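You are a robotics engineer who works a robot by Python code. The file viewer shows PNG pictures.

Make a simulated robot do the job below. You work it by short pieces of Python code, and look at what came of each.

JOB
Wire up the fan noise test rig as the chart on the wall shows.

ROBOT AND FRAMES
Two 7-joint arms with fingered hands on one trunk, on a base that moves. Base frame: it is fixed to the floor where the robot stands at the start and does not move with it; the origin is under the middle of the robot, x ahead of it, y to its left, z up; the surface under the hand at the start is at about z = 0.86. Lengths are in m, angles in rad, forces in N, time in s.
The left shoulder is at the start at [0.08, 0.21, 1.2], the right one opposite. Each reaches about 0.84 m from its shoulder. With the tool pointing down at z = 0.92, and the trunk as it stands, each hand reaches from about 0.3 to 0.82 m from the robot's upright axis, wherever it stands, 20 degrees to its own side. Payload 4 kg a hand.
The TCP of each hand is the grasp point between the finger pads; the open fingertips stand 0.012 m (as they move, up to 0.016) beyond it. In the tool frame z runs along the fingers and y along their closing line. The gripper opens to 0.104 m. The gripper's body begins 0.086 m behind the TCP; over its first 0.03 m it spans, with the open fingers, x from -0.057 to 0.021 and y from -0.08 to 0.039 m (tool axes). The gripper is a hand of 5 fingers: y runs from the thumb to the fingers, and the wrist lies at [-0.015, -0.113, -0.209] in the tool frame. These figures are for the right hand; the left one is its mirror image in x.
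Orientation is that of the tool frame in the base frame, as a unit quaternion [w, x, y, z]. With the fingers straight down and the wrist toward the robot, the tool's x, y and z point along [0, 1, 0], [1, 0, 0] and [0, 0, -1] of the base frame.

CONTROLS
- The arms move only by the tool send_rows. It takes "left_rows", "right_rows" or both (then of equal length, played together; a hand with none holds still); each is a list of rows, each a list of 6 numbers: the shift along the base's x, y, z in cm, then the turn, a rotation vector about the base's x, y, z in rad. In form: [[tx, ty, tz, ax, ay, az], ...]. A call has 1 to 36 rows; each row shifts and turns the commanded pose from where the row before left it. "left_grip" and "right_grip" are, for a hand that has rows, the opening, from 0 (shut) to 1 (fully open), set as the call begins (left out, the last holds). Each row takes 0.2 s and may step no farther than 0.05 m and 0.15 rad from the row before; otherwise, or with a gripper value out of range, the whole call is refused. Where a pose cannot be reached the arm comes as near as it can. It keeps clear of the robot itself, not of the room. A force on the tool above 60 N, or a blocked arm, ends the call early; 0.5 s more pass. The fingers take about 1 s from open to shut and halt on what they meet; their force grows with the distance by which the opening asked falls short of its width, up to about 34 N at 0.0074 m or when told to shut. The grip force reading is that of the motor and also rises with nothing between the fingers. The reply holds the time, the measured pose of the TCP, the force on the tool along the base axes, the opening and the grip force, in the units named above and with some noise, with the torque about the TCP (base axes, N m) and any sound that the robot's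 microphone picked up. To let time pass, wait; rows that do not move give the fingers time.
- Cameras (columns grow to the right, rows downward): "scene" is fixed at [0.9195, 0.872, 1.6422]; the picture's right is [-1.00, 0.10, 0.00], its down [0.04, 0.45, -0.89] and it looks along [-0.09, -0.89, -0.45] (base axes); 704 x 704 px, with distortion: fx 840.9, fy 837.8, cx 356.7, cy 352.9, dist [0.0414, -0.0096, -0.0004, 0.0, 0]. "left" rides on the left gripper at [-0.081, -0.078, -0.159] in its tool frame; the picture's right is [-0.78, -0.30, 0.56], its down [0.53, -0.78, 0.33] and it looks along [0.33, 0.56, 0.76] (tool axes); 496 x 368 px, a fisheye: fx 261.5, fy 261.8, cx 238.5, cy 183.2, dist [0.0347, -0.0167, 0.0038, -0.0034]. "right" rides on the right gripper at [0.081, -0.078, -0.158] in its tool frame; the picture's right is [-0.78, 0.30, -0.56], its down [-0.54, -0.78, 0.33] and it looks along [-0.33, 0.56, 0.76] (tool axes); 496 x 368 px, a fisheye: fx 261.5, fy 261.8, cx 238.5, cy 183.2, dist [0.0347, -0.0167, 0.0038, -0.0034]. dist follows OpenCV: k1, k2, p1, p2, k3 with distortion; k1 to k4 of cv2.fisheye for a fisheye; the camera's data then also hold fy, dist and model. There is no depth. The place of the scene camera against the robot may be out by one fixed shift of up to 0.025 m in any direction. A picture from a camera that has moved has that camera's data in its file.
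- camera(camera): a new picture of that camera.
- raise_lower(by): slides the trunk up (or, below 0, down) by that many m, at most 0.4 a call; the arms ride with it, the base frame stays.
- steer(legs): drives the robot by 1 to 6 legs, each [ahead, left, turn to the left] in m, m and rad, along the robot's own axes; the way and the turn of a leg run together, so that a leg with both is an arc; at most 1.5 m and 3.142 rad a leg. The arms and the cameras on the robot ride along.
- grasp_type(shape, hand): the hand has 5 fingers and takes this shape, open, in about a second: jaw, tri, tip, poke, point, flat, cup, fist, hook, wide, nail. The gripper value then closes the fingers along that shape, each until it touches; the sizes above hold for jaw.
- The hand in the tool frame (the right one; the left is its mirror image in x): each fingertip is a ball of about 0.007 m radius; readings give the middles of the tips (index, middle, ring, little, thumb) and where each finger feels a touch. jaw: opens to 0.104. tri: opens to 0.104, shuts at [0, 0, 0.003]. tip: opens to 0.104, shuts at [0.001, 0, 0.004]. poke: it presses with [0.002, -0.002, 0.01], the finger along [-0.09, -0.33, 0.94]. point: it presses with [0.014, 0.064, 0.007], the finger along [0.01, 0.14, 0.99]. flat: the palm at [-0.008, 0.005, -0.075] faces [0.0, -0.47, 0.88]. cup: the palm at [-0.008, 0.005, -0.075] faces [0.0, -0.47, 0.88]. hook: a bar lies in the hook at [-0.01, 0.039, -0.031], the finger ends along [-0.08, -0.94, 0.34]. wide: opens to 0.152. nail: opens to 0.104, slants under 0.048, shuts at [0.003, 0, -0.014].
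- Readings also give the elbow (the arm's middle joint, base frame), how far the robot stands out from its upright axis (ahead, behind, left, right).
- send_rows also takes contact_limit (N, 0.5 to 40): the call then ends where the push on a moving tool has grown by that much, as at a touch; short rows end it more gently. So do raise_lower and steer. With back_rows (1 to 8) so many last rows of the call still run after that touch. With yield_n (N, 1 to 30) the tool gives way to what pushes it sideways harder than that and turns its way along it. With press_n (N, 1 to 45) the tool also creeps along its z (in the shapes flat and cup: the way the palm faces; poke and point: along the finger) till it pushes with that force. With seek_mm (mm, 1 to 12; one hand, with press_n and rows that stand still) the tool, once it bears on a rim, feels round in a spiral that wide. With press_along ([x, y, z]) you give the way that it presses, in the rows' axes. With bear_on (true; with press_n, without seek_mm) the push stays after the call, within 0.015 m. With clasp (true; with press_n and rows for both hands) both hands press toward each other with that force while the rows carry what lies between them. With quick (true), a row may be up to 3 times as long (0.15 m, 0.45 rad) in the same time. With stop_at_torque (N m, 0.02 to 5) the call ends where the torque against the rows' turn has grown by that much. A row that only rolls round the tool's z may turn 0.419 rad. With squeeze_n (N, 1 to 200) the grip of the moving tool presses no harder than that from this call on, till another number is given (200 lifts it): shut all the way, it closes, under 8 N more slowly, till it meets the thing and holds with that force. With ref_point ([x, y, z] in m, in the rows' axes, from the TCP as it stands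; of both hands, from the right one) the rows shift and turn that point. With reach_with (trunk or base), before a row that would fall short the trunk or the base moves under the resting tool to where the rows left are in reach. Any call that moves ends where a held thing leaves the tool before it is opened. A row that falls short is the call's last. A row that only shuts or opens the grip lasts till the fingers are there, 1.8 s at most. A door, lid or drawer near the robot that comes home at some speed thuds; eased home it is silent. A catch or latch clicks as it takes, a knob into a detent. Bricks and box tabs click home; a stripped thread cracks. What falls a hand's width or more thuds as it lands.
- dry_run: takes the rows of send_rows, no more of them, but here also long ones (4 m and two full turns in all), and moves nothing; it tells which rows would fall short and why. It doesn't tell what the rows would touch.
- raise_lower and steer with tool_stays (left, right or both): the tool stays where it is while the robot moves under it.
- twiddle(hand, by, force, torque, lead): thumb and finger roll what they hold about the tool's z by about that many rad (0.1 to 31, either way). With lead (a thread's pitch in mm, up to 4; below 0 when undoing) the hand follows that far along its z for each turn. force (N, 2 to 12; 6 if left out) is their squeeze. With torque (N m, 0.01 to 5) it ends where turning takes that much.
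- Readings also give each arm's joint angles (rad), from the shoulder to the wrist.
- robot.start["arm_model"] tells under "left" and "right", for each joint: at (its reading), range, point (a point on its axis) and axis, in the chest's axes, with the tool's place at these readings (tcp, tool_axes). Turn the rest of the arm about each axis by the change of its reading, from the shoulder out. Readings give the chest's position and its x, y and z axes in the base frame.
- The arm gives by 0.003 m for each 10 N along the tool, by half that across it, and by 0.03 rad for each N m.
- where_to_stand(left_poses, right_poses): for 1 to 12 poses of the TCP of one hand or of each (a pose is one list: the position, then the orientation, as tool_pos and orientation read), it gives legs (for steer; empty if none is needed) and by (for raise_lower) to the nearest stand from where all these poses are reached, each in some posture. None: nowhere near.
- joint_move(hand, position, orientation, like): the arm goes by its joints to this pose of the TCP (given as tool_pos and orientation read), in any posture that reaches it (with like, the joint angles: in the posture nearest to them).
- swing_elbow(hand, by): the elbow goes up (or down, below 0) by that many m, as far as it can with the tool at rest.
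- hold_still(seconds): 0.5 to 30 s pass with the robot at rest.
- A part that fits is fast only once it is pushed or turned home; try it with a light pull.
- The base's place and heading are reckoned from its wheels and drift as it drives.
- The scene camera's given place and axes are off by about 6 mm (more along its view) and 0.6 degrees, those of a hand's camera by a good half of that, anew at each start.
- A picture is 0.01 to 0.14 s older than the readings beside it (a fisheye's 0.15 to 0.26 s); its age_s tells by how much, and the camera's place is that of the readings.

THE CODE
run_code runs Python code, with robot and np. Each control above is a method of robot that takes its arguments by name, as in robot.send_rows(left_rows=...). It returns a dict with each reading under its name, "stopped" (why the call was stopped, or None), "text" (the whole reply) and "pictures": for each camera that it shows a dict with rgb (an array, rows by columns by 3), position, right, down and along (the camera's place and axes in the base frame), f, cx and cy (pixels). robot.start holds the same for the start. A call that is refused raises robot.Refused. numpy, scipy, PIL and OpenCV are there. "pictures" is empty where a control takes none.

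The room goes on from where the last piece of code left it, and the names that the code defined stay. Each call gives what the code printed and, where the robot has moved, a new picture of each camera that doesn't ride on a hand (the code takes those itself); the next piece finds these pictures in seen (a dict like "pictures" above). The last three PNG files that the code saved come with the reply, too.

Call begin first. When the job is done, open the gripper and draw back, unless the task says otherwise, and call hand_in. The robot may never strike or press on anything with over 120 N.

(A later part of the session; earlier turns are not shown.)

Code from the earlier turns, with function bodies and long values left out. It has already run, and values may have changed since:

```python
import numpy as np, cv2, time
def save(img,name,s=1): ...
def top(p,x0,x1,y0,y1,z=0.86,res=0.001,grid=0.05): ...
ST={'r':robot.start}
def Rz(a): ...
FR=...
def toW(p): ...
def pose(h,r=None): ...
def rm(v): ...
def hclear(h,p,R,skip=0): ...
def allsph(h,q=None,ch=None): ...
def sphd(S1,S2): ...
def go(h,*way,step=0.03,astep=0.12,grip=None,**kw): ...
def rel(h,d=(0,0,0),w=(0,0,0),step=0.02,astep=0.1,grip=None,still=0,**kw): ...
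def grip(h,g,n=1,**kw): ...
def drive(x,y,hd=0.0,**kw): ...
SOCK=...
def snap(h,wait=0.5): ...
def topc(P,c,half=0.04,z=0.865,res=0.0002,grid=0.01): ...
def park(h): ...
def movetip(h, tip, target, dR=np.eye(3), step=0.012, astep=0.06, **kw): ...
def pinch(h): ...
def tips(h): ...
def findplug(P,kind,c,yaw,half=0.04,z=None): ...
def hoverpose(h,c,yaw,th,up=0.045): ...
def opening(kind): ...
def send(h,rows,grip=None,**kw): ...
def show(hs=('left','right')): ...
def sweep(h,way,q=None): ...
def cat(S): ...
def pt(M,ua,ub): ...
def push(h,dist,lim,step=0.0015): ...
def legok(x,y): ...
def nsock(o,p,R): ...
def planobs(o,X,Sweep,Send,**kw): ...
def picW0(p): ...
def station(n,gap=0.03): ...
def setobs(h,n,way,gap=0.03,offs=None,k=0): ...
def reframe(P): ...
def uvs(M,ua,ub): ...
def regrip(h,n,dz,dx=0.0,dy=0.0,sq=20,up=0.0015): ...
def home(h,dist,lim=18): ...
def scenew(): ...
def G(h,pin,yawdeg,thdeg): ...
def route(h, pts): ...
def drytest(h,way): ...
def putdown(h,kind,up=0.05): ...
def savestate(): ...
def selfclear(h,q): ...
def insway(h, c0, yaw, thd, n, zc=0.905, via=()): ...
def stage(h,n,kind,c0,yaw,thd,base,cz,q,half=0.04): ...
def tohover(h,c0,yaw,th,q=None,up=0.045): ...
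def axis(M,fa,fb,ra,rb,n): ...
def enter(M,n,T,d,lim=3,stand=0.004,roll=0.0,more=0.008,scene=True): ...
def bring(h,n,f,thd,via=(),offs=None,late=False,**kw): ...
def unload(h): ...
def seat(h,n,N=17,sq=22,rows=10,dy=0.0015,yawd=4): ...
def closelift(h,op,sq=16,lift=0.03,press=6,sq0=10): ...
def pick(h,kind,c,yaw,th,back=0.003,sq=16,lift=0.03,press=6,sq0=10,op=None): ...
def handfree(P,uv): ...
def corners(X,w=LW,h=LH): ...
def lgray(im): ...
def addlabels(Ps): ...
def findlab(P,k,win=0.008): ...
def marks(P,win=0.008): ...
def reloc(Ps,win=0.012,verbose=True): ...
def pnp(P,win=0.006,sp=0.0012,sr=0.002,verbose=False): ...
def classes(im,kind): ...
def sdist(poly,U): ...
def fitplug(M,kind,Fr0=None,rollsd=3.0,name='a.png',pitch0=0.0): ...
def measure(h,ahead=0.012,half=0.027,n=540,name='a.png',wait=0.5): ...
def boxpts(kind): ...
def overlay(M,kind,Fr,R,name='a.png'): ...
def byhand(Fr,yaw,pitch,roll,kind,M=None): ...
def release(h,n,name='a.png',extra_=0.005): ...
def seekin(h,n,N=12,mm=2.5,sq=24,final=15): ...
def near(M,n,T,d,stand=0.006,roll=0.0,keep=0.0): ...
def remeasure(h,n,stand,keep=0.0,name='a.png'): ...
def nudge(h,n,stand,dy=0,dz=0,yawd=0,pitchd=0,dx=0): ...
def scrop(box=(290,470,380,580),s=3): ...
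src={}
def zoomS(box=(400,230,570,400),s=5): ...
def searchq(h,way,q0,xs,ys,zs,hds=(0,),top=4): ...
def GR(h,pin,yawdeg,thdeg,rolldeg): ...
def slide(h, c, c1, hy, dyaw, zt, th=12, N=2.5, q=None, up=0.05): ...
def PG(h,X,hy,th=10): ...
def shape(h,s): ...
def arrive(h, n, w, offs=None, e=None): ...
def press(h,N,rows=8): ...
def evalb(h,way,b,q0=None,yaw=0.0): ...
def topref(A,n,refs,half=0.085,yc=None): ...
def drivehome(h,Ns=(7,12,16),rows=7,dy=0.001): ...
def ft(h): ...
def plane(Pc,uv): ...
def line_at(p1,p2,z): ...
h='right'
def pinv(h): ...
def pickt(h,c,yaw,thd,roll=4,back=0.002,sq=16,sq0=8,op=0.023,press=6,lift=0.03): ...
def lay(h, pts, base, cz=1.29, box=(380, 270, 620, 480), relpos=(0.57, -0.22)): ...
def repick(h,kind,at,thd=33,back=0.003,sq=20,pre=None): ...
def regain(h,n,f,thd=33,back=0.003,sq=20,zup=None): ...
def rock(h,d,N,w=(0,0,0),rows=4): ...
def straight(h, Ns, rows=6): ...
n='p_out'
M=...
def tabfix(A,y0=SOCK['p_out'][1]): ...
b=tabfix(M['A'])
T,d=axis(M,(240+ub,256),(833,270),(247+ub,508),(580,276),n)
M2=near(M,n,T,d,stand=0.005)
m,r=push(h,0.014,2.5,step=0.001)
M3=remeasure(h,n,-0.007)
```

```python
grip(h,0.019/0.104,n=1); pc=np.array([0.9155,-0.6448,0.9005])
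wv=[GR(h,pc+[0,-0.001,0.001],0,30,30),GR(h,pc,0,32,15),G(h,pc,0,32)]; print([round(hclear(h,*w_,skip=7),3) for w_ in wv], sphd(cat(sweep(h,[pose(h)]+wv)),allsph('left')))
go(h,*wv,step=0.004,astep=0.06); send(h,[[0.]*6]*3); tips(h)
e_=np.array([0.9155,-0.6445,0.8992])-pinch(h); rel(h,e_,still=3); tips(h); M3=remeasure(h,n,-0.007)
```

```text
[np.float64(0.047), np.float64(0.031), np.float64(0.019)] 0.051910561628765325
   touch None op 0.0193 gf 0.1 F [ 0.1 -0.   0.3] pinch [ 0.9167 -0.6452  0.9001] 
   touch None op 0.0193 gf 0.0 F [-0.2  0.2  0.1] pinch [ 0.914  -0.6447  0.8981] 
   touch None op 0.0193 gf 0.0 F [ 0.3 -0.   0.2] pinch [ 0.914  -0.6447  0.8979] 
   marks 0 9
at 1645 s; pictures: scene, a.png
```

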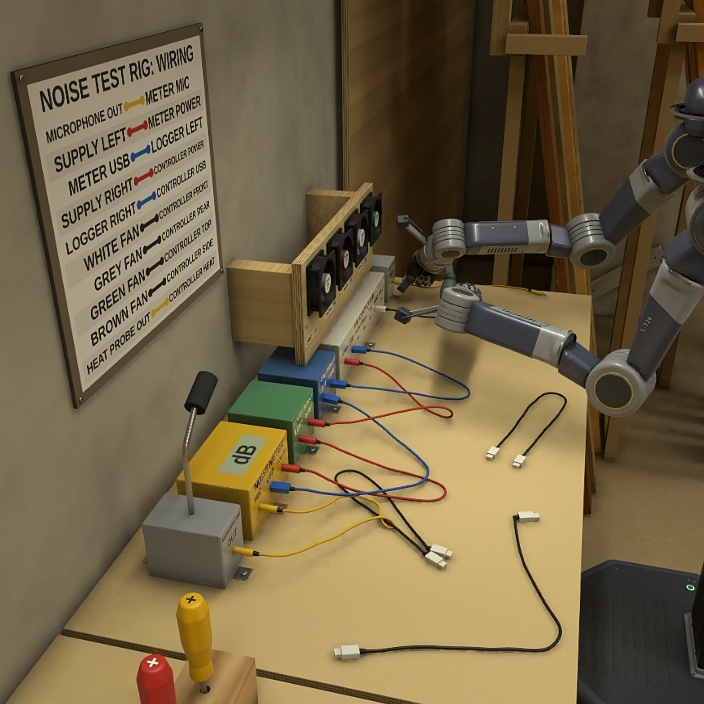

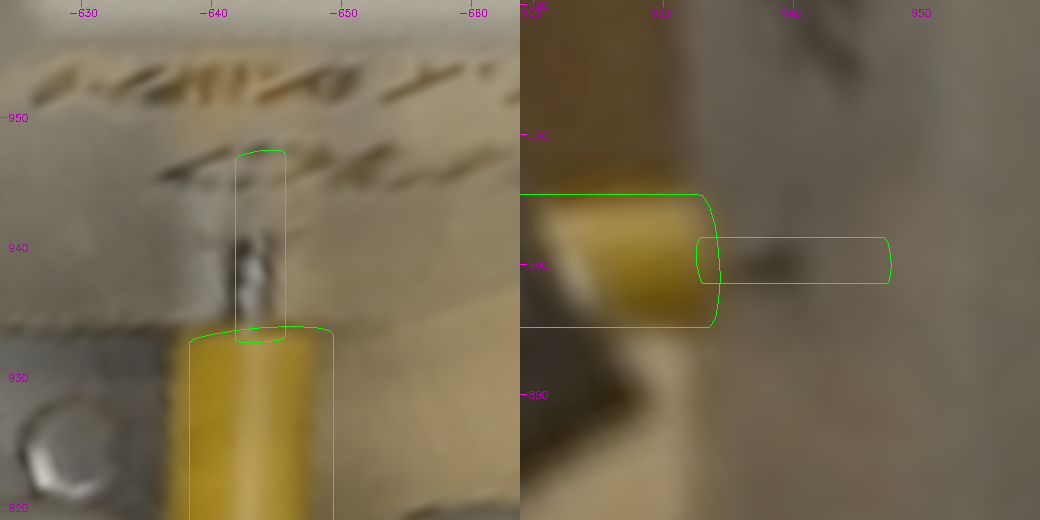

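```python
rel(h,[0.001,0.0016,0.0008],still=2); grip(h,0.0,n=2,squeeze_n=18); send(h,[[0.]*6]*2); tips(h)
```

```text
touch [(3.4, 4.2, -11.9), None, None, None, (2.2, -5.8, -13.6)] op 0.0048 gf 18.0 F [ 0.1 -1.4 -0.1] pinch [ 0.9161 -0.6429  0.8996]
at 1652 s; pictures: scene
```

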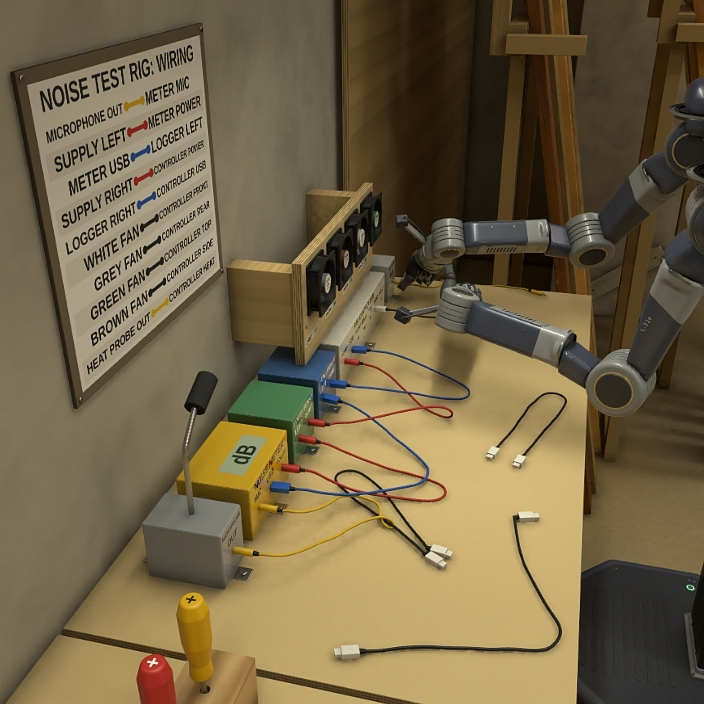

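```python
grip(h,0.018/0.104,n=1); rel(h,[0.0,-0.0005,-0.002],still=2); grip(h,0.0,n=2,squeeze_n=18); send(h,[[0.]*6]*2); tips(h)
n='c_heat'; st=station(n)+[0,0,-0.004]; p0=pinch(h)
w4=[G(h,p0-[0.045,0,0],0,32),G(h,[0.85,-0.60,0.912],0,32),G(h,st-[0.025,0,-0.006],0,32),G(h,st,0,32)]
e=G(h,SOCK[n]-[0.014,0,0],0,31)
setobs(h,n,w4+[e]); tips(h); print(drytest(h,w4+[e]))
```

```text
touch [(4.0, 4.2, -13.8), None, None, None, (1.9, -5.7, -16.1)] op 0.0051 gf 18.0 F [ 0.2 -0.7  0.4] pinch [ 0.9153 -0.6418  0.8986] 
  obs 7 3.66 [ 0.7771 -0.3458  1.0061] [ 0.23 -0.9   0.36] [ 0.25  0.38 -0.3   1.32  1.4  -1.47  1.97] (-0.08, 0.38, 0.1) (337, 120) socks 3
   touch [(4.0, 3.6, -14.2), None, None, None, (3.1, -6.3, -16.0)] op 0.0052 gf 18.1 F [0.1 0.3 0.2] pinch [ 0.9153 -0.6419  0.8985] 
True
at 1658 s; pictures: scene
```

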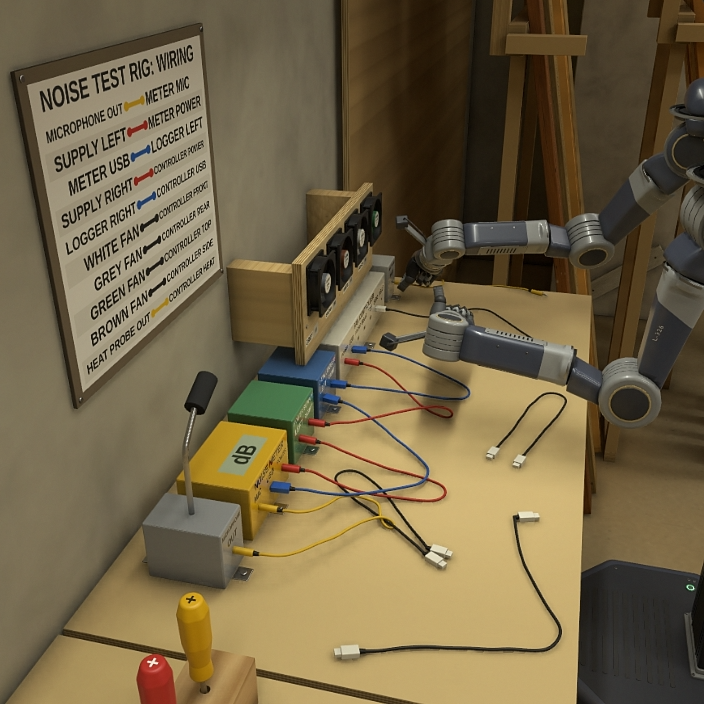

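```python
r=rel(h,[-0.012,0,0],step=0.0015,contact_limit=15); tips(h)
go(h,*w4[:-1],step=0.02); A=snap(h); tips(h); reloc([A]); go(h,w4[-1],step=0.012); M=measure(h,ahead=0.016,half=0.03,wait=0.8)
```

```text
touch [(3.8, 4.1, -14.2), None, None, None, (3.0, -6.5, -16.1)] op 0.0052 gf 18.0 F [-0.1  0.3 -0.1] pinch [ 0.9037 -0.6437  0.8978] 
   touch [(4.3, 4.0, -13.8), None, None, None, (1.7, -4.7, -14.9)] op 0.0047 gf 17.8 F [-0.3  0.  -0. ] pinch [ 0.8556 -0.5386  0.9059] 
reloc n=8 [-1.2  2.9  1.  -1.9] med px 0.16
   touch [(4.6, 4.7, -14.2), None, None, None, (2.1, -5.7, -14.9)] op 0.0047 gf 17.5 F [ 0.1 -0.1 -0.1] pinch [ 0.8801 -0.5381  0.8989] 
   marks seen 7 14 c [ 0.8961 -0.5381  0.8959]
at 1665 s; pictures: scene, a.png
```

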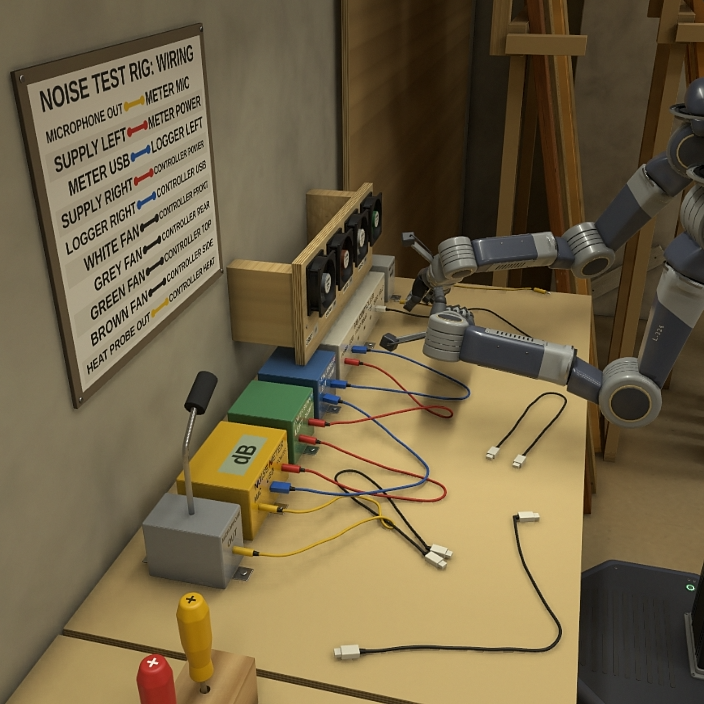

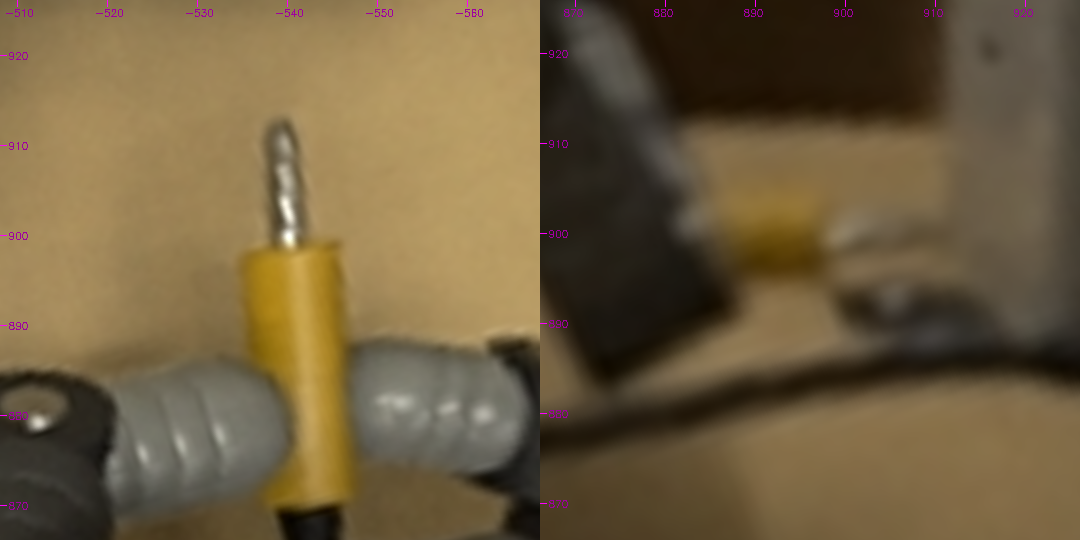

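```python
Fr=pt(M,(291,250),(824,233)); T,d,roll=byhand(Fr,4.8,1.5,0,'jack',M); M2=near(M,n,T,d,stand=0.005)
```

```text
pt [ 0.8978 -0.5387  0.8998] [array([-0., -0.]), array([-0.,  0.])]
   pitch 1.5 yaw 4.8 new tilt 30.2 clear 0.001
   observer aside 0.00 gap 0.054
   arrival error [-0.3  0.4  0.7]
   touch [(4.3, 4.0, -14.3), None, None, None, (3.4, -5.8, -14.8)] op 0.0047 gf 17.4 F [ 0.2  0.2 -0. ] pinch [ 0.9032 -0.5363  0.9007] 
   marks 4 13
at 1667 s; pictures: scene, b.png, a.png
```

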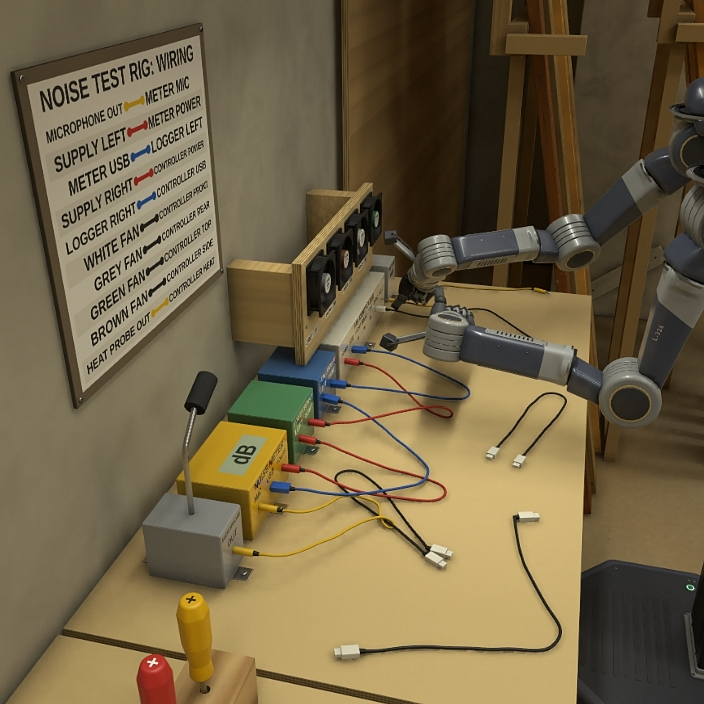

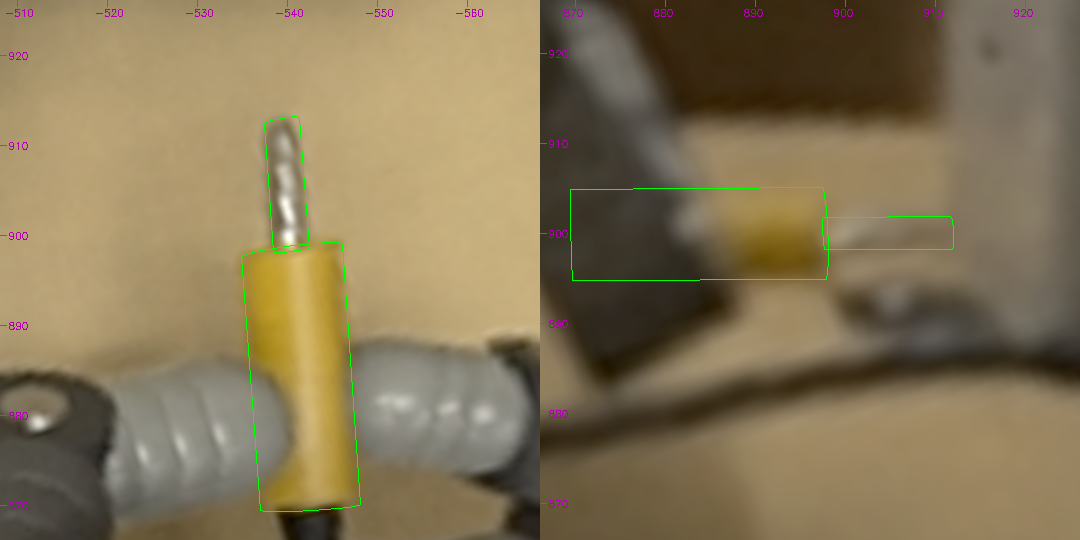

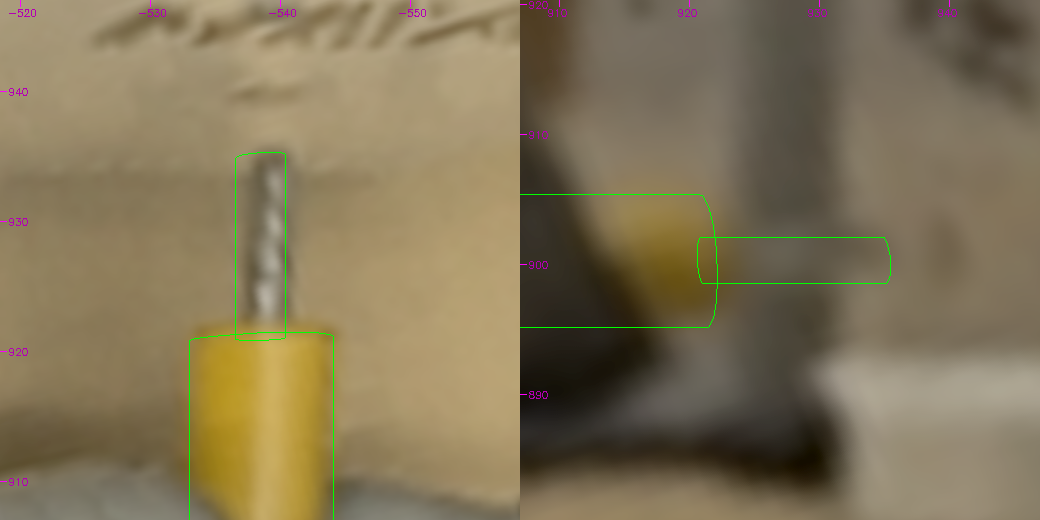

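```python
T0=SOCK[n]+[-0.0045,-0.0007,0.0004]; movetip(h,T0,SOCK[n]-[0.004,0,0],Rz(np.radians(1.5))@rm([0,-np.radians(1.5),0]),step=0.003,astep=0.04); send(h,[[0.]*6]*2)
p,R=pose(h); print(hclear(h,p+[0.018,0,0],R,skip=7)); M2=remeasure(h,n,0.004,name='b.png')
m,r=push(h,0.014,2.5,step=0.001); M3=remeasure(h,n,0.004-m)
```

```text
0.00886800665777656
   touch [(4.2, 3.8, -13.6), None, None, None, (2.9, -6.3, -15.2)] op 0.0047 gf 18.0 F [-0.  -0.1 -0.1] pinch [ 0.9026 -0.5359  0.8993] 
   marks 5 13
   [stopped in row 10 (right hand): contact]
   moved [ 8.8 -1.3 -1.5]
   touch [(4.5, 3.6, -14.4), None, None, None, (3.1, -6.4, -15.8)] op 0.0048 gf 17.6 F [-1.5 -0.  -1.2] pinch [ 0.9113 -0.5372  0.8978] 
   touch [(4.0, 4.3, -14.1), None, None, None, (3.8, -5.4, -15.2)] op 0.0048 gf 17.7 F [-1.  -0.2  0.1] pinch [ 0.9113 -0.5371  0.8978] 
   marks 2 13
at 1671 s; pictures: scene, b.png, a.png
```

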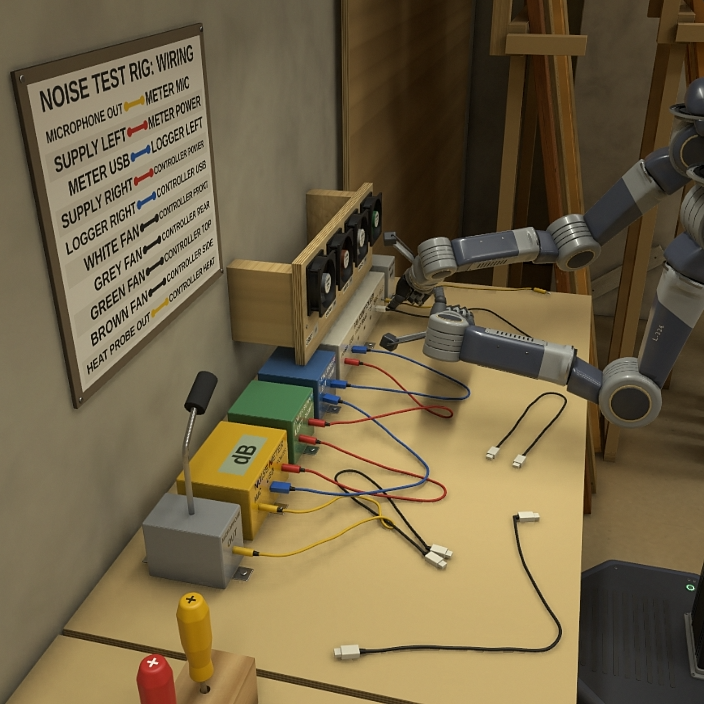

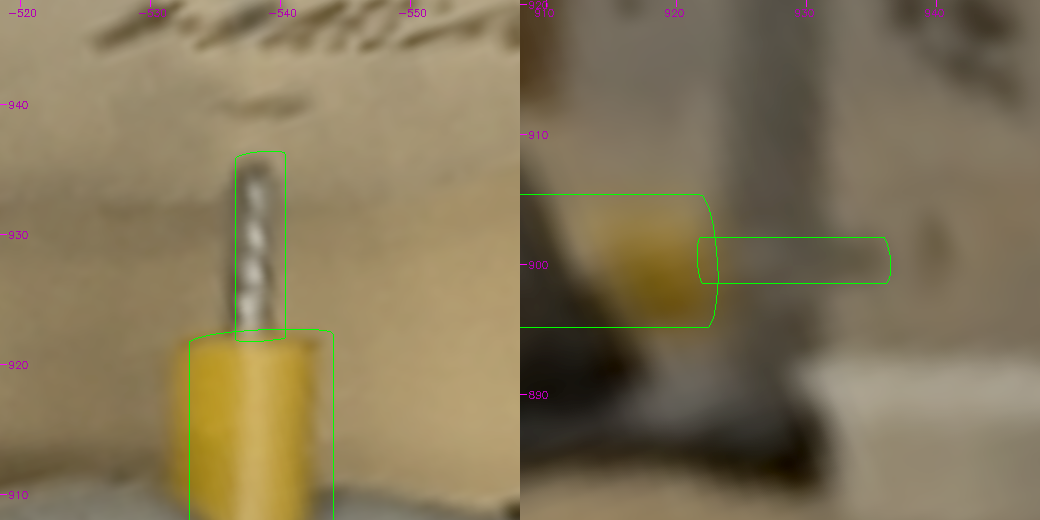

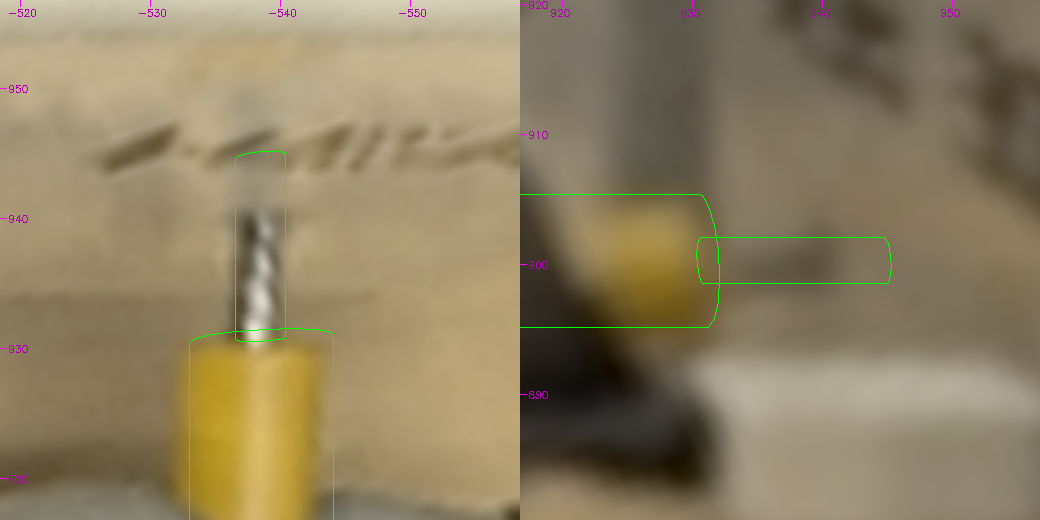

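```python
grip(h,0.0,squeeze_n=24); rel(h,[0,0,0.0008]); sn=straight(h,(6,11,15,18)); print(sn); M3=remeasure(h,n,-0.014)
```

```text
N 6 moved [ 3.  -0.2  0.8]
   touch [(3.5, 3.4, -14.2), None, None, None, (1.7, -4.5, -15.4)] op 0.0048 gf 23.9 F [-3.3 -1.  -0.6] pinch [ 0.9145 -0.5377  0.899 ] 
   N 11 moved [ 1.6 -0.5  0.2]
   touch [(3.7, 4.1, -15.9), None, None, None, (2.1, -4.7, -16.0)] op 0.0049 gf 24.2 F [-6.8 -1.4  0.2] pinch [ 0.9161 -0.5382  0.8992] 
   rock [0.0, -0.0007, 0.0] moved [ 0.1  0.1 -0.1]
   touch [(4.0, 3.6, -14.8), None, None, None, (1.9, -5.1, -16.2)] op 0.0049 gf 24.3 F [-11.   -0.8   0.4] pinch [ 0.9162 -0.5381  0.8991] 
   N 15 moved [ 3.3 -0.5  0.8]
   touch [(4.5, 4.6, -15.9), None, None, None, (1.3, -4.9, -16.2)] op 0.0055 gf 24.5 F [-12.2  -0.6   1.3] pinch [ 0.9195 -0.5386  0.8999] 
   rock [0.0, 0.0, 0.0006] moved [0.4 0.  0.3]
   touch [(3.9, 3.5, -14.6), None, None, None, (1.8, -5.1, -16.5)] op 0.0054 gf 23.8 F [-13.6  -0.7   0.7] pinch [ 0.92   -0.5386  0.9002] 
   [heard: snap]
   N 18 moved [ 4.9 -0.  -1.1]
   touch [(4.0, 3.5, -14.6), None, None, None, (0.2, -4.8, -17.1)] op 0.0054 gf 24.1 F [-15.   -0.2   1.2] pinch [ 0.9249 -0.5386  0.8991] HEARD snap
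True
   touch [(3.7, 3.9, -14.4), None, None, None, (-0.2, -5.1, -15.5)] op 0.0055 gf 24.1 F [-11.1  -0.6   0.7] pinch [ 0.9247 -0.5385  0.8992] 
   marks 2 8
at 1680 s; pictures: scene, a.png
```

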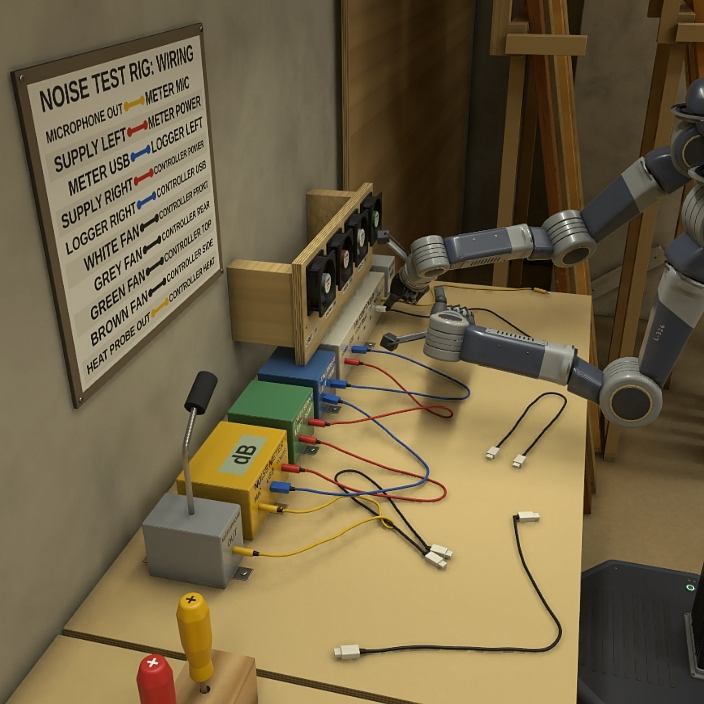

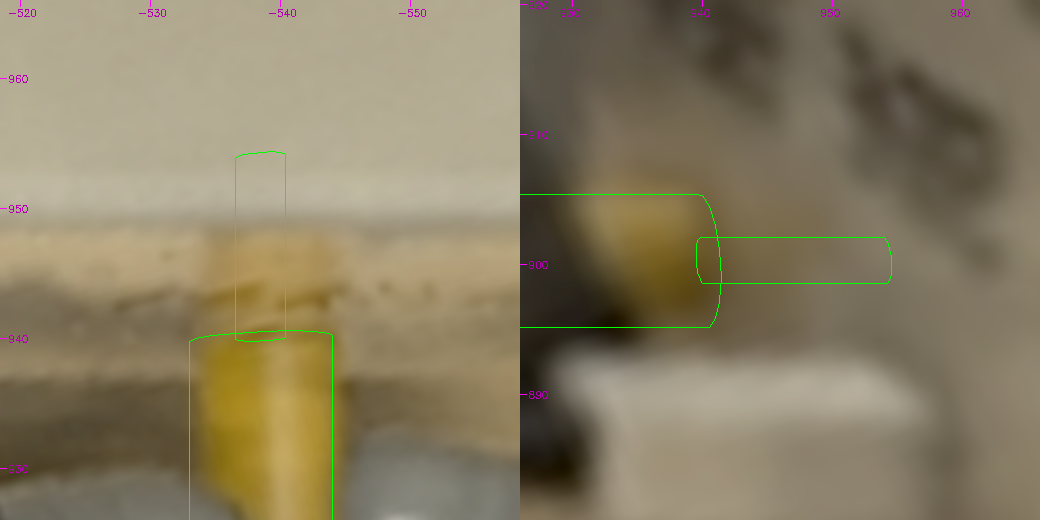

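```python
release(h,n,extra_=0.006); rel('left',[-0.06,0.03,0.08],step=0.04); park('left')
go(h,G(h,[0.76,-0.62,1.0],20,25),step=0.035); drive(0.15,-0.46,0.1); go(h,G(h,[0.60,-0.66,1.0],45,18),step=0.035); show(h)
A=snap(h); save(top(A,0.50,0.96,-0.86,-0.46,z=0.864,res=0.0004),'b.png')
```

```text
t 1696.3 base [ 0.1484 -0.4595  0.1034] cz 1.2691
  right [ 0.6023 -0.6563  0.9848] z [ 0.22  0.22 -0.95] F [ 0.6  0.3 -0.7] op 0.0172 q [ 0.99  0.22 -1.13  2.16 -0.23 -1.69  1.08]
at 1697 s; pictures: scene, a.png, b.png
```

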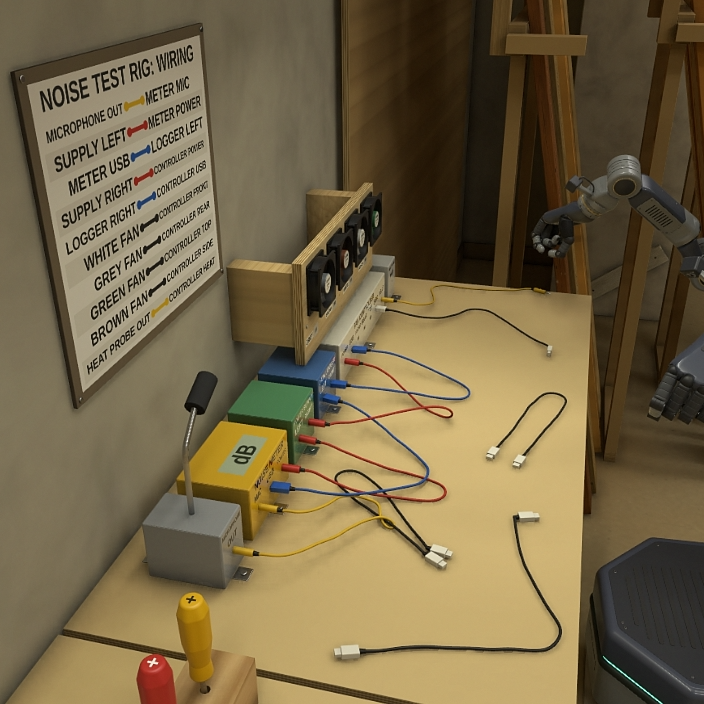

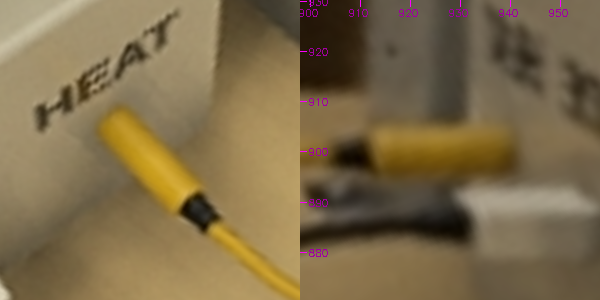

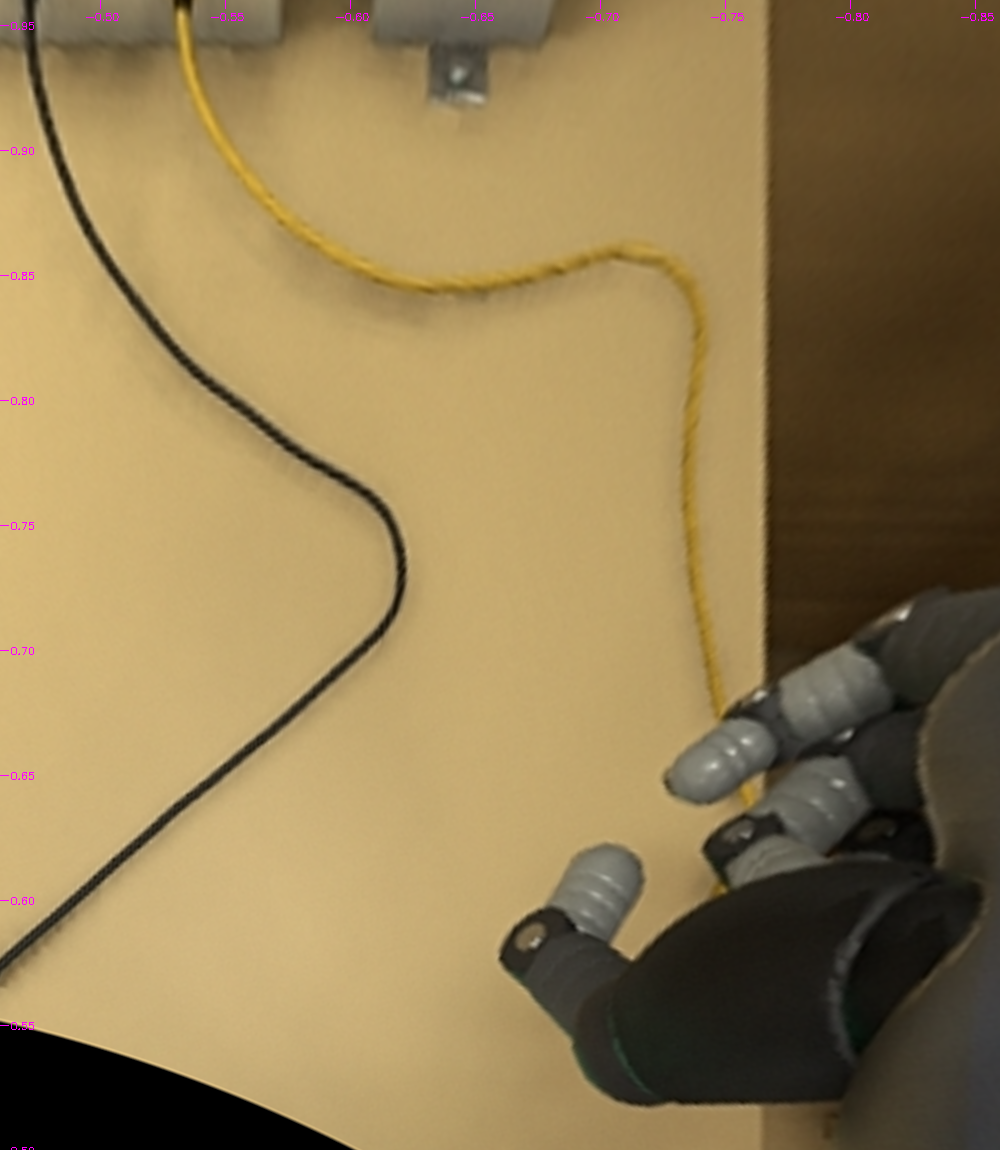

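```python
c0=np.array([0.607,-0.753]); yw=np.radians(165)
w1=route(h,[([c0[0],c0[1],0.867],165,13),([c0[0],c0[1]+0.04,0.90],165,13),([0.66,-0.66,0.93],80,13),([0.74,-0.66,0.93],10,13)])
evalb(h,w1,(0.15,-0.46,1.27,0.1),yaw=yw); evalb(h,w1,(0.10,-0.46,1.27,0.1),yaw=yw); evalb(h,w1,(0.12,-0.42,1.27,0.1),yaw=yw)
drive(0.11,-0.45,0.1)
hp=hoverpose(h,c0,yw,np.radians(13)); wv=route(h,[(pinch(h),45,18),([0.62,-0.72,0.96],160,13)])[1:]+[hp]
if drytest(h,wv):
    go(h,*wv,step=0.03,grip=opening('jack')); show(h); print(toW(np.array(ST['r']['right_elbow'])))
    A=snap(h); f,im=findplug(A,'jack',c0,yw,half=0.035); save(im,'a.png')
```

```text
(0.15, -0.46, 1.27, 0.1) e 0.0000 m 0.20 c 0.069 q2 0.55 [ 1.21  0.98 -1.47  1.07  1.69 -1.44 -1.36] [ 0.4   0.72 -0.91  1.31 -0.13 -1.81  1.9 ] True
   (0.1, -0.46, 1.27, 0.1) e 0.0000 m 0.31 c 0.081 q2 0.71 [ 0.99  1.02 -1.36  0.8   1.71 -1.46 -1.44] [ 0.33  0.89 -0.93  1.06 -0.   -1.7   1.94] True
   (0.12, -0.42, 1.27, 0.1) e 0.0000 m 0.30 c 0.110 q2 0.67 [ 1.08  1.04 -1.39  0.79  1.73 -1.5  -1.51] [ 0.48  0.81 -0.95  1.2  -0.04 -1.7   1.87] True
t 1704.0 base [ 0.1113 -0.4481  0.1074] cz 1.2677
  right [ 0.6347 -0.7729  0.89  ] z [-0.21  0.06 -0.98] F [ 0.1 -0.4 -0.7] op 0.0205 q [ 0.85  1.03 -0.93  0.62  1.41 -1.66 -1.49]
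[ 0.3868 -0.8309  1.104 ]
   plug jack [ 0.6105 -0.7511] yaw 156.5 len 29.1 wid 11.7
at 1704 s; pictures: scene, a.png
```

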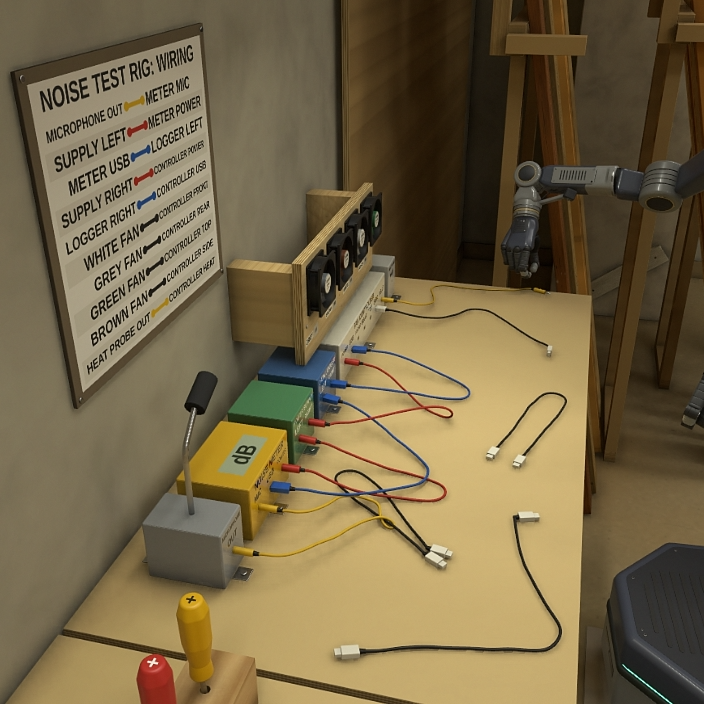

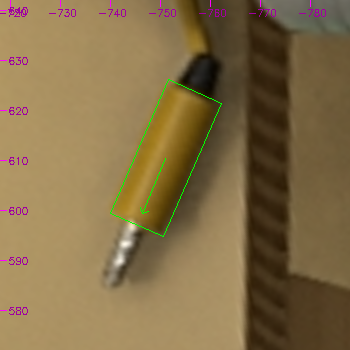

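```python
import inspect
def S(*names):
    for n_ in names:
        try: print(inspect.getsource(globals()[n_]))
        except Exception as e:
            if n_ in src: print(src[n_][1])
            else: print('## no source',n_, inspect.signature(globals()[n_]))
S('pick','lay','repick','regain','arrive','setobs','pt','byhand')
```

```text
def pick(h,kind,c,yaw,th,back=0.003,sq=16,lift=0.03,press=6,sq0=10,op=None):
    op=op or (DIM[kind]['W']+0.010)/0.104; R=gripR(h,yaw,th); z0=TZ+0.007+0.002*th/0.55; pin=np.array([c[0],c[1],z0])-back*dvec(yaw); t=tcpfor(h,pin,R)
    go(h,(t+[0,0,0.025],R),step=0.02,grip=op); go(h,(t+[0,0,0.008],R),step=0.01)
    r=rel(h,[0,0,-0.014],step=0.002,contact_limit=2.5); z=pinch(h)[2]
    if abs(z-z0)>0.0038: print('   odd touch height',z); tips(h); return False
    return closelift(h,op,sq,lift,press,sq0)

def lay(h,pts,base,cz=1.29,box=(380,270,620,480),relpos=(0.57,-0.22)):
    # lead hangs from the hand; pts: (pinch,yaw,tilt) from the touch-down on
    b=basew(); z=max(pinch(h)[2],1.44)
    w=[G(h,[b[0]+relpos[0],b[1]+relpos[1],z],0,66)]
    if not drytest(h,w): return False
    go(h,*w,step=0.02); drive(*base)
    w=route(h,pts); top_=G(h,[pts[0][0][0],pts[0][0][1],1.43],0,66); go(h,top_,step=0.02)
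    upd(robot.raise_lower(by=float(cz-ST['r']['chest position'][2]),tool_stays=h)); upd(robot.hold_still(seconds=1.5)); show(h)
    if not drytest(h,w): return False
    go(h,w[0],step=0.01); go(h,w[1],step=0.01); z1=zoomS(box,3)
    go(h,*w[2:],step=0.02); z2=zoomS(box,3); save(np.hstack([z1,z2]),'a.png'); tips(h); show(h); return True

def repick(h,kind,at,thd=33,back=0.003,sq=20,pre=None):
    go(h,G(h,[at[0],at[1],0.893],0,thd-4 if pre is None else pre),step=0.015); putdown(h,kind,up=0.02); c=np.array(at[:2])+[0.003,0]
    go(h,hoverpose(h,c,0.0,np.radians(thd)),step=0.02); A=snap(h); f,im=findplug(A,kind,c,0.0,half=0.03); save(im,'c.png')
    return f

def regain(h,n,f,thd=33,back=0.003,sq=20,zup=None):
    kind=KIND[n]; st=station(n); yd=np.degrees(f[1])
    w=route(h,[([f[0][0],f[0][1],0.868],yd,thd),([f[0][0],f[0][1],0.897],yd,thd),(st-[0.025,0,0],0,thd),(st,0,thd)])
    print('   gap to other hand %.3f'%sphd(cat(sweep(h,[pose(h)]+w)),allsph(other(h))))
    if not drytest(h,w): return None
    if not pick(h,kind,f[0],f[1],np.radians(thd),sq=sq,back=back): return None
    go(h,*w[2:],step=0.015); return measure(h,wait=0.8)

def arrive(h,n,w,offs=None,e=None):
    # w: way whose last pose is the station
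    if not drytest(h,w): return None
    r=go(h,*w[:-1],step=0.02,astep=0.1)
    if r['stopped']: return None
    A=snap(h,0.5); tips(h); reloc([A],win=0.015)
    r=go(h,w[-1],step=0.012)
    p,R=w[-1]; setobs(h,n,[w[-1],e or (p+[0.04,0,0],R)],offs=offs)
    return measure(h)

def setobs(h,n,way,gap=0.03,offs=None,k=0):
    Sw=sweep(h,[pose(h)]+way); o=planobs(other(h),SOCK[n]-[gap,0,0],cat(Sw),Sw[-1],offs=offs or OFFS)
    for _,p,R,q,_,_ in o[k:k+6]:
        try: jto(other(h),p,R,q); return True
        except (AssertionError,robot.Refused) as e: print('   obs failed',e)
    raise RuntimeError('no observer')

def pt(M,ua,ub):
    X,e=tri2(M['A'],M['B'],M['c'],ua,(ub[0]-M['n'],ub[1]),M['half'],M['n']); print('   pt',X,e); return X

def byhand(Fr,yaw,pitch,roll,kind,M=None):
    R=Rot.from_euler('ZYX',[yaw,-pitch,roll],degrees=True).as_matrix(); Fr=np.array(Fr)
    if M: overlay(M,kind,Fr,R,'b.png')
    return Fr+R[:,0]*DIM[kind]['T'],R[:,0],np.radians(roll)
at 1704 s; pictures: none, as the robot has not moved
```

```python
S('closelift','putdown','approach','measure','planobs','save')
show()
A=snap('right',0)
Sx=scenew()
save(np.hstack([top(Sx,0.45,1.0,-0.85,0.5,res=0.0012)]),'a.png')
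save(A['rgb'],'b.png')
save(topc(A,[0.61,-0.72],0.09,res=0.0003),'c.png')
print(f)
```

```text
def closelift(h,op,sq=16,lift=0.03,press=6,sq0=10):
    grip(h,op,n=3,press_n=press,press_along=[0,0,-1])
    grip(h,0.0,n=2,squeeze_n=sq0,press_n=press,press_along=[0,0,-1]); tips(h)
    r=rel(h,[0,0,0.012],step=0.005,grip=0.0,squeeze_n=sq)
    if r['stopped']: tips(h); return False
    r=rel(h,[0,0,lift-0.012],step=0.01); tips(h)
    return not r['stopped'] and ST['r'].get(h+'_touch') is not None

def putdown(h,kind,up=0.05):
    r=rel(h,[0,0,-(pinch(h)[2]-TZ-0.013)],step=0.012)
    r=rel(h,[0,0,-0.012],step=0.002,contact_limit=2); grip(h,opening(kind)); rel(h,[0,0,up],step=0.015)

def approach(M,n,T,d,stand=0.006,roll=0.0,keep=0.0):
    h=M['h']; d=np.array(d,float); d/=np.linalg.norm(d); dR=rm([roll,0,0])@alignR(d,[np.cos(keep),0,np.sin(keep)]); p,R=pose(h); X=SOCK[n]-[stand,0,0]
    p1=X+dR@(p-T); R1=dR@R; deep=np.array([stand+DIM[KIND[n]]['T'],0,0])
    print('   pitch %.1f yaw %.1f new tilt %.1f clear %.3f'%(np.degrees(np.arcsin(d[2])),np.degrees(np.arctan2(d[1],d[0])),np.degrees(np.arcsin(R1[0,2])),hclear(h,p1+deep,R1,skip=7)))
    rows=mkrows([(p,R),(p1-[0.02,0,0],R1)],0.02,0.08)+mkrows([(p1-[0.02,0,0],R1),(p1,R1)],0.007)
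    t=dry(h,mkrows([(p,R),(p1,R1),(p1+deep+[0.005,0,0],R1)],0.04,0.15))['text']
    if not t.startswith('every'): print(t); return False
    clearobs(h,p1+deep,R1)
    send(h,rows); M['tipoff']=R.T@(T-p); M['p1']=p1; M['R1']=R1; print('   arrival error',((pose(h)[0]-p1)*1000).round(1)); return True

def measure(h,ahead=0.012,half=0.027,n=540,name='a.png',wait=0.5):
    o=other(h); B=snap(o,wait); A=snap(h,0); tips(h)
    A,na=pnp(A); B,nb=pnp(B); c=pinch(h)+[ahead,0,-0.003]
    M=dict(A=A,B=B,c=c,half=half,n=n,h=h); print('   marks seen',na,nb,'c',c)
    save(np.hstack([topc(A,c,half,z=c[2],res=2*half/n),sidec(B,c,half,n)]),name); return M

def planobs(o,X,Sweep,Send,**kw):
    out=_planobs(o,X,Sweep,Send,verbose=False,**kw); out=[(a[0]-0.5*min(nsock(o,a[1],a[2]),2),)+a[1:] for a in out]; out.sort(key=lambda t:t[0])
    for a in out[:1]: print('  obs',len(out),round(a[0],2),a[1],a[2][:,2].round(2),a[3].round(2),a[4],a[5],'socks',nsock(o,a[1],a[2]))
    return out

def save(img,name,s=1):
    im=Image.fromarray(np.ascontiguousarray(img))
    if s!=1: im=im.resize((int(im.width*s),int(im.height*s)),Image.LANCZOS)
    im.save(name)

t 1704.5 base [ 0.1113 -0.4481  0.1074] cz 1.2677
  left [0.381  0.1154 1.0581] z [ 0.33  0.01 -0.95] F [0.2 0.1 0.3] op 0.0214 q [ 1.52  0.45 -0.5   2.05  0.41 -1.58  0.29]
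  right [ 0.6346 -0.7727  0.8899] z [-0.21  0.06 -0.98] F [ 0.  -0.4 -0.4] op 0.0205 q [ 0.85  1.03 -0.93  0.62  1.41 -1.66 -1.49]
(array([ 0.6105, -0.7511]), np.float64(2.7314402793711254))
at 1704 s; pictures: a.png, b.png, c.png
```

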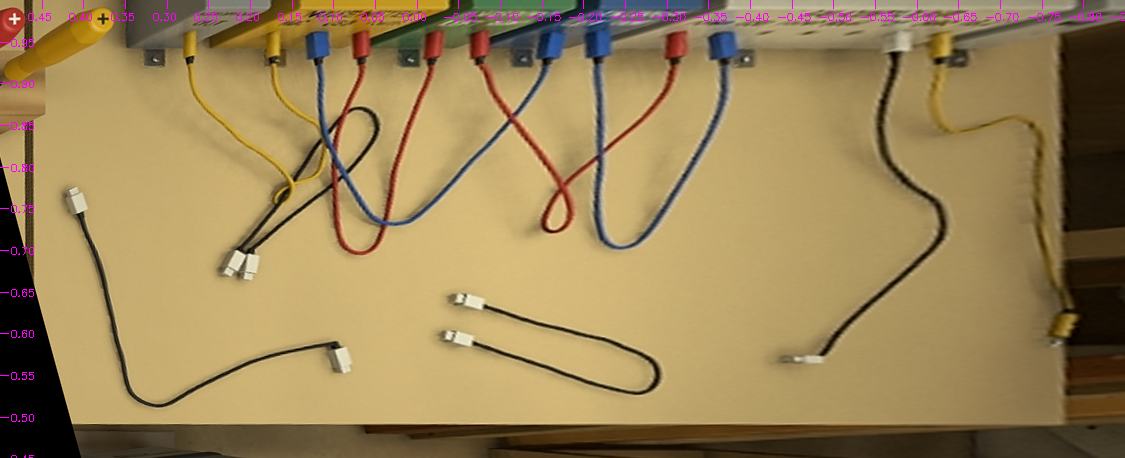

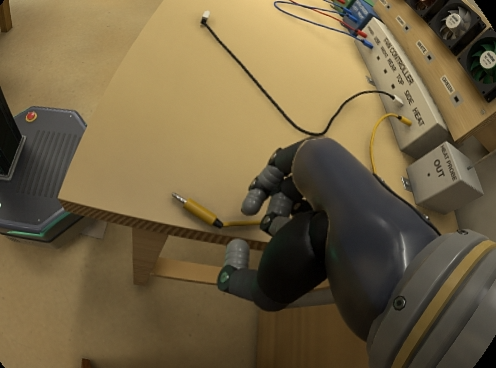

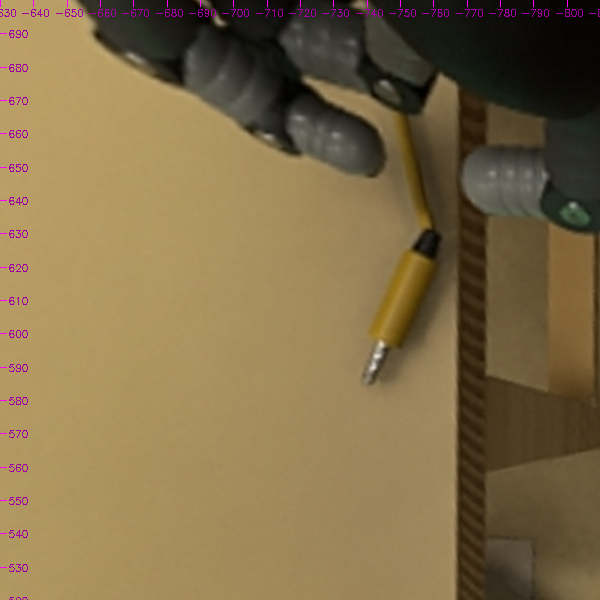

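```python
h='right'
c,yw=f; th=13
pin=np.array([c[0],c[1],0.8695])
w=[G(h,pin+[0,0,0.02],np.degrees(yw),th),G(h,pin,np.degrees(yw),th),G(h,pin+[0.004,0.035,0],np.degrees(yw),th)]
print(drytest(h,w))
go(h,w[0],step=0.015); r=go(h,w[1],step=0.004,contact_limit=2.5); tips(h); print(ft(h))
r=go(h,w[2],step=0.005,contact_limit=3); tips(h)
rel(h,[0,-0.004,0]); rel(h,[0,0,0.03],step=0.01)
c1=c+[0.004,0.03]
go(h,hoverpose(h,c1,yw,np.radians(th)))
A=snap(h); f,im=findplug(A,'jack',c1,yw,half=0.04); save(im,'a.png'); save(A['rgb'],'b.png')
```

```text
True
   touch [None, None, None, None, (-2.1, -16.2, -7.1)] op 0.0206 gf 0.1 F [0.3 0.1 2. ] pinch [ 0.6114 -0.7513  0.8686] 
[[3.3, 17.9, -13.8], [-9.4, -2.5, -47.2], [-24.2, -6.9, -56.0], [-36.1, -8.1, -62.2], [2.0, -18.1, -15.0]]
   touch None op 0.0215 gf 0.1 F [ 0.3 -0.5  0.1] pinch [ 0.6146 -0.7177  0.8701] 
   plug jack [ 0.6163 -0.7219] yaw 151.0 len 28.9 wid 11.6
at 1712 s; pictures: scene, a.png, b.png
```

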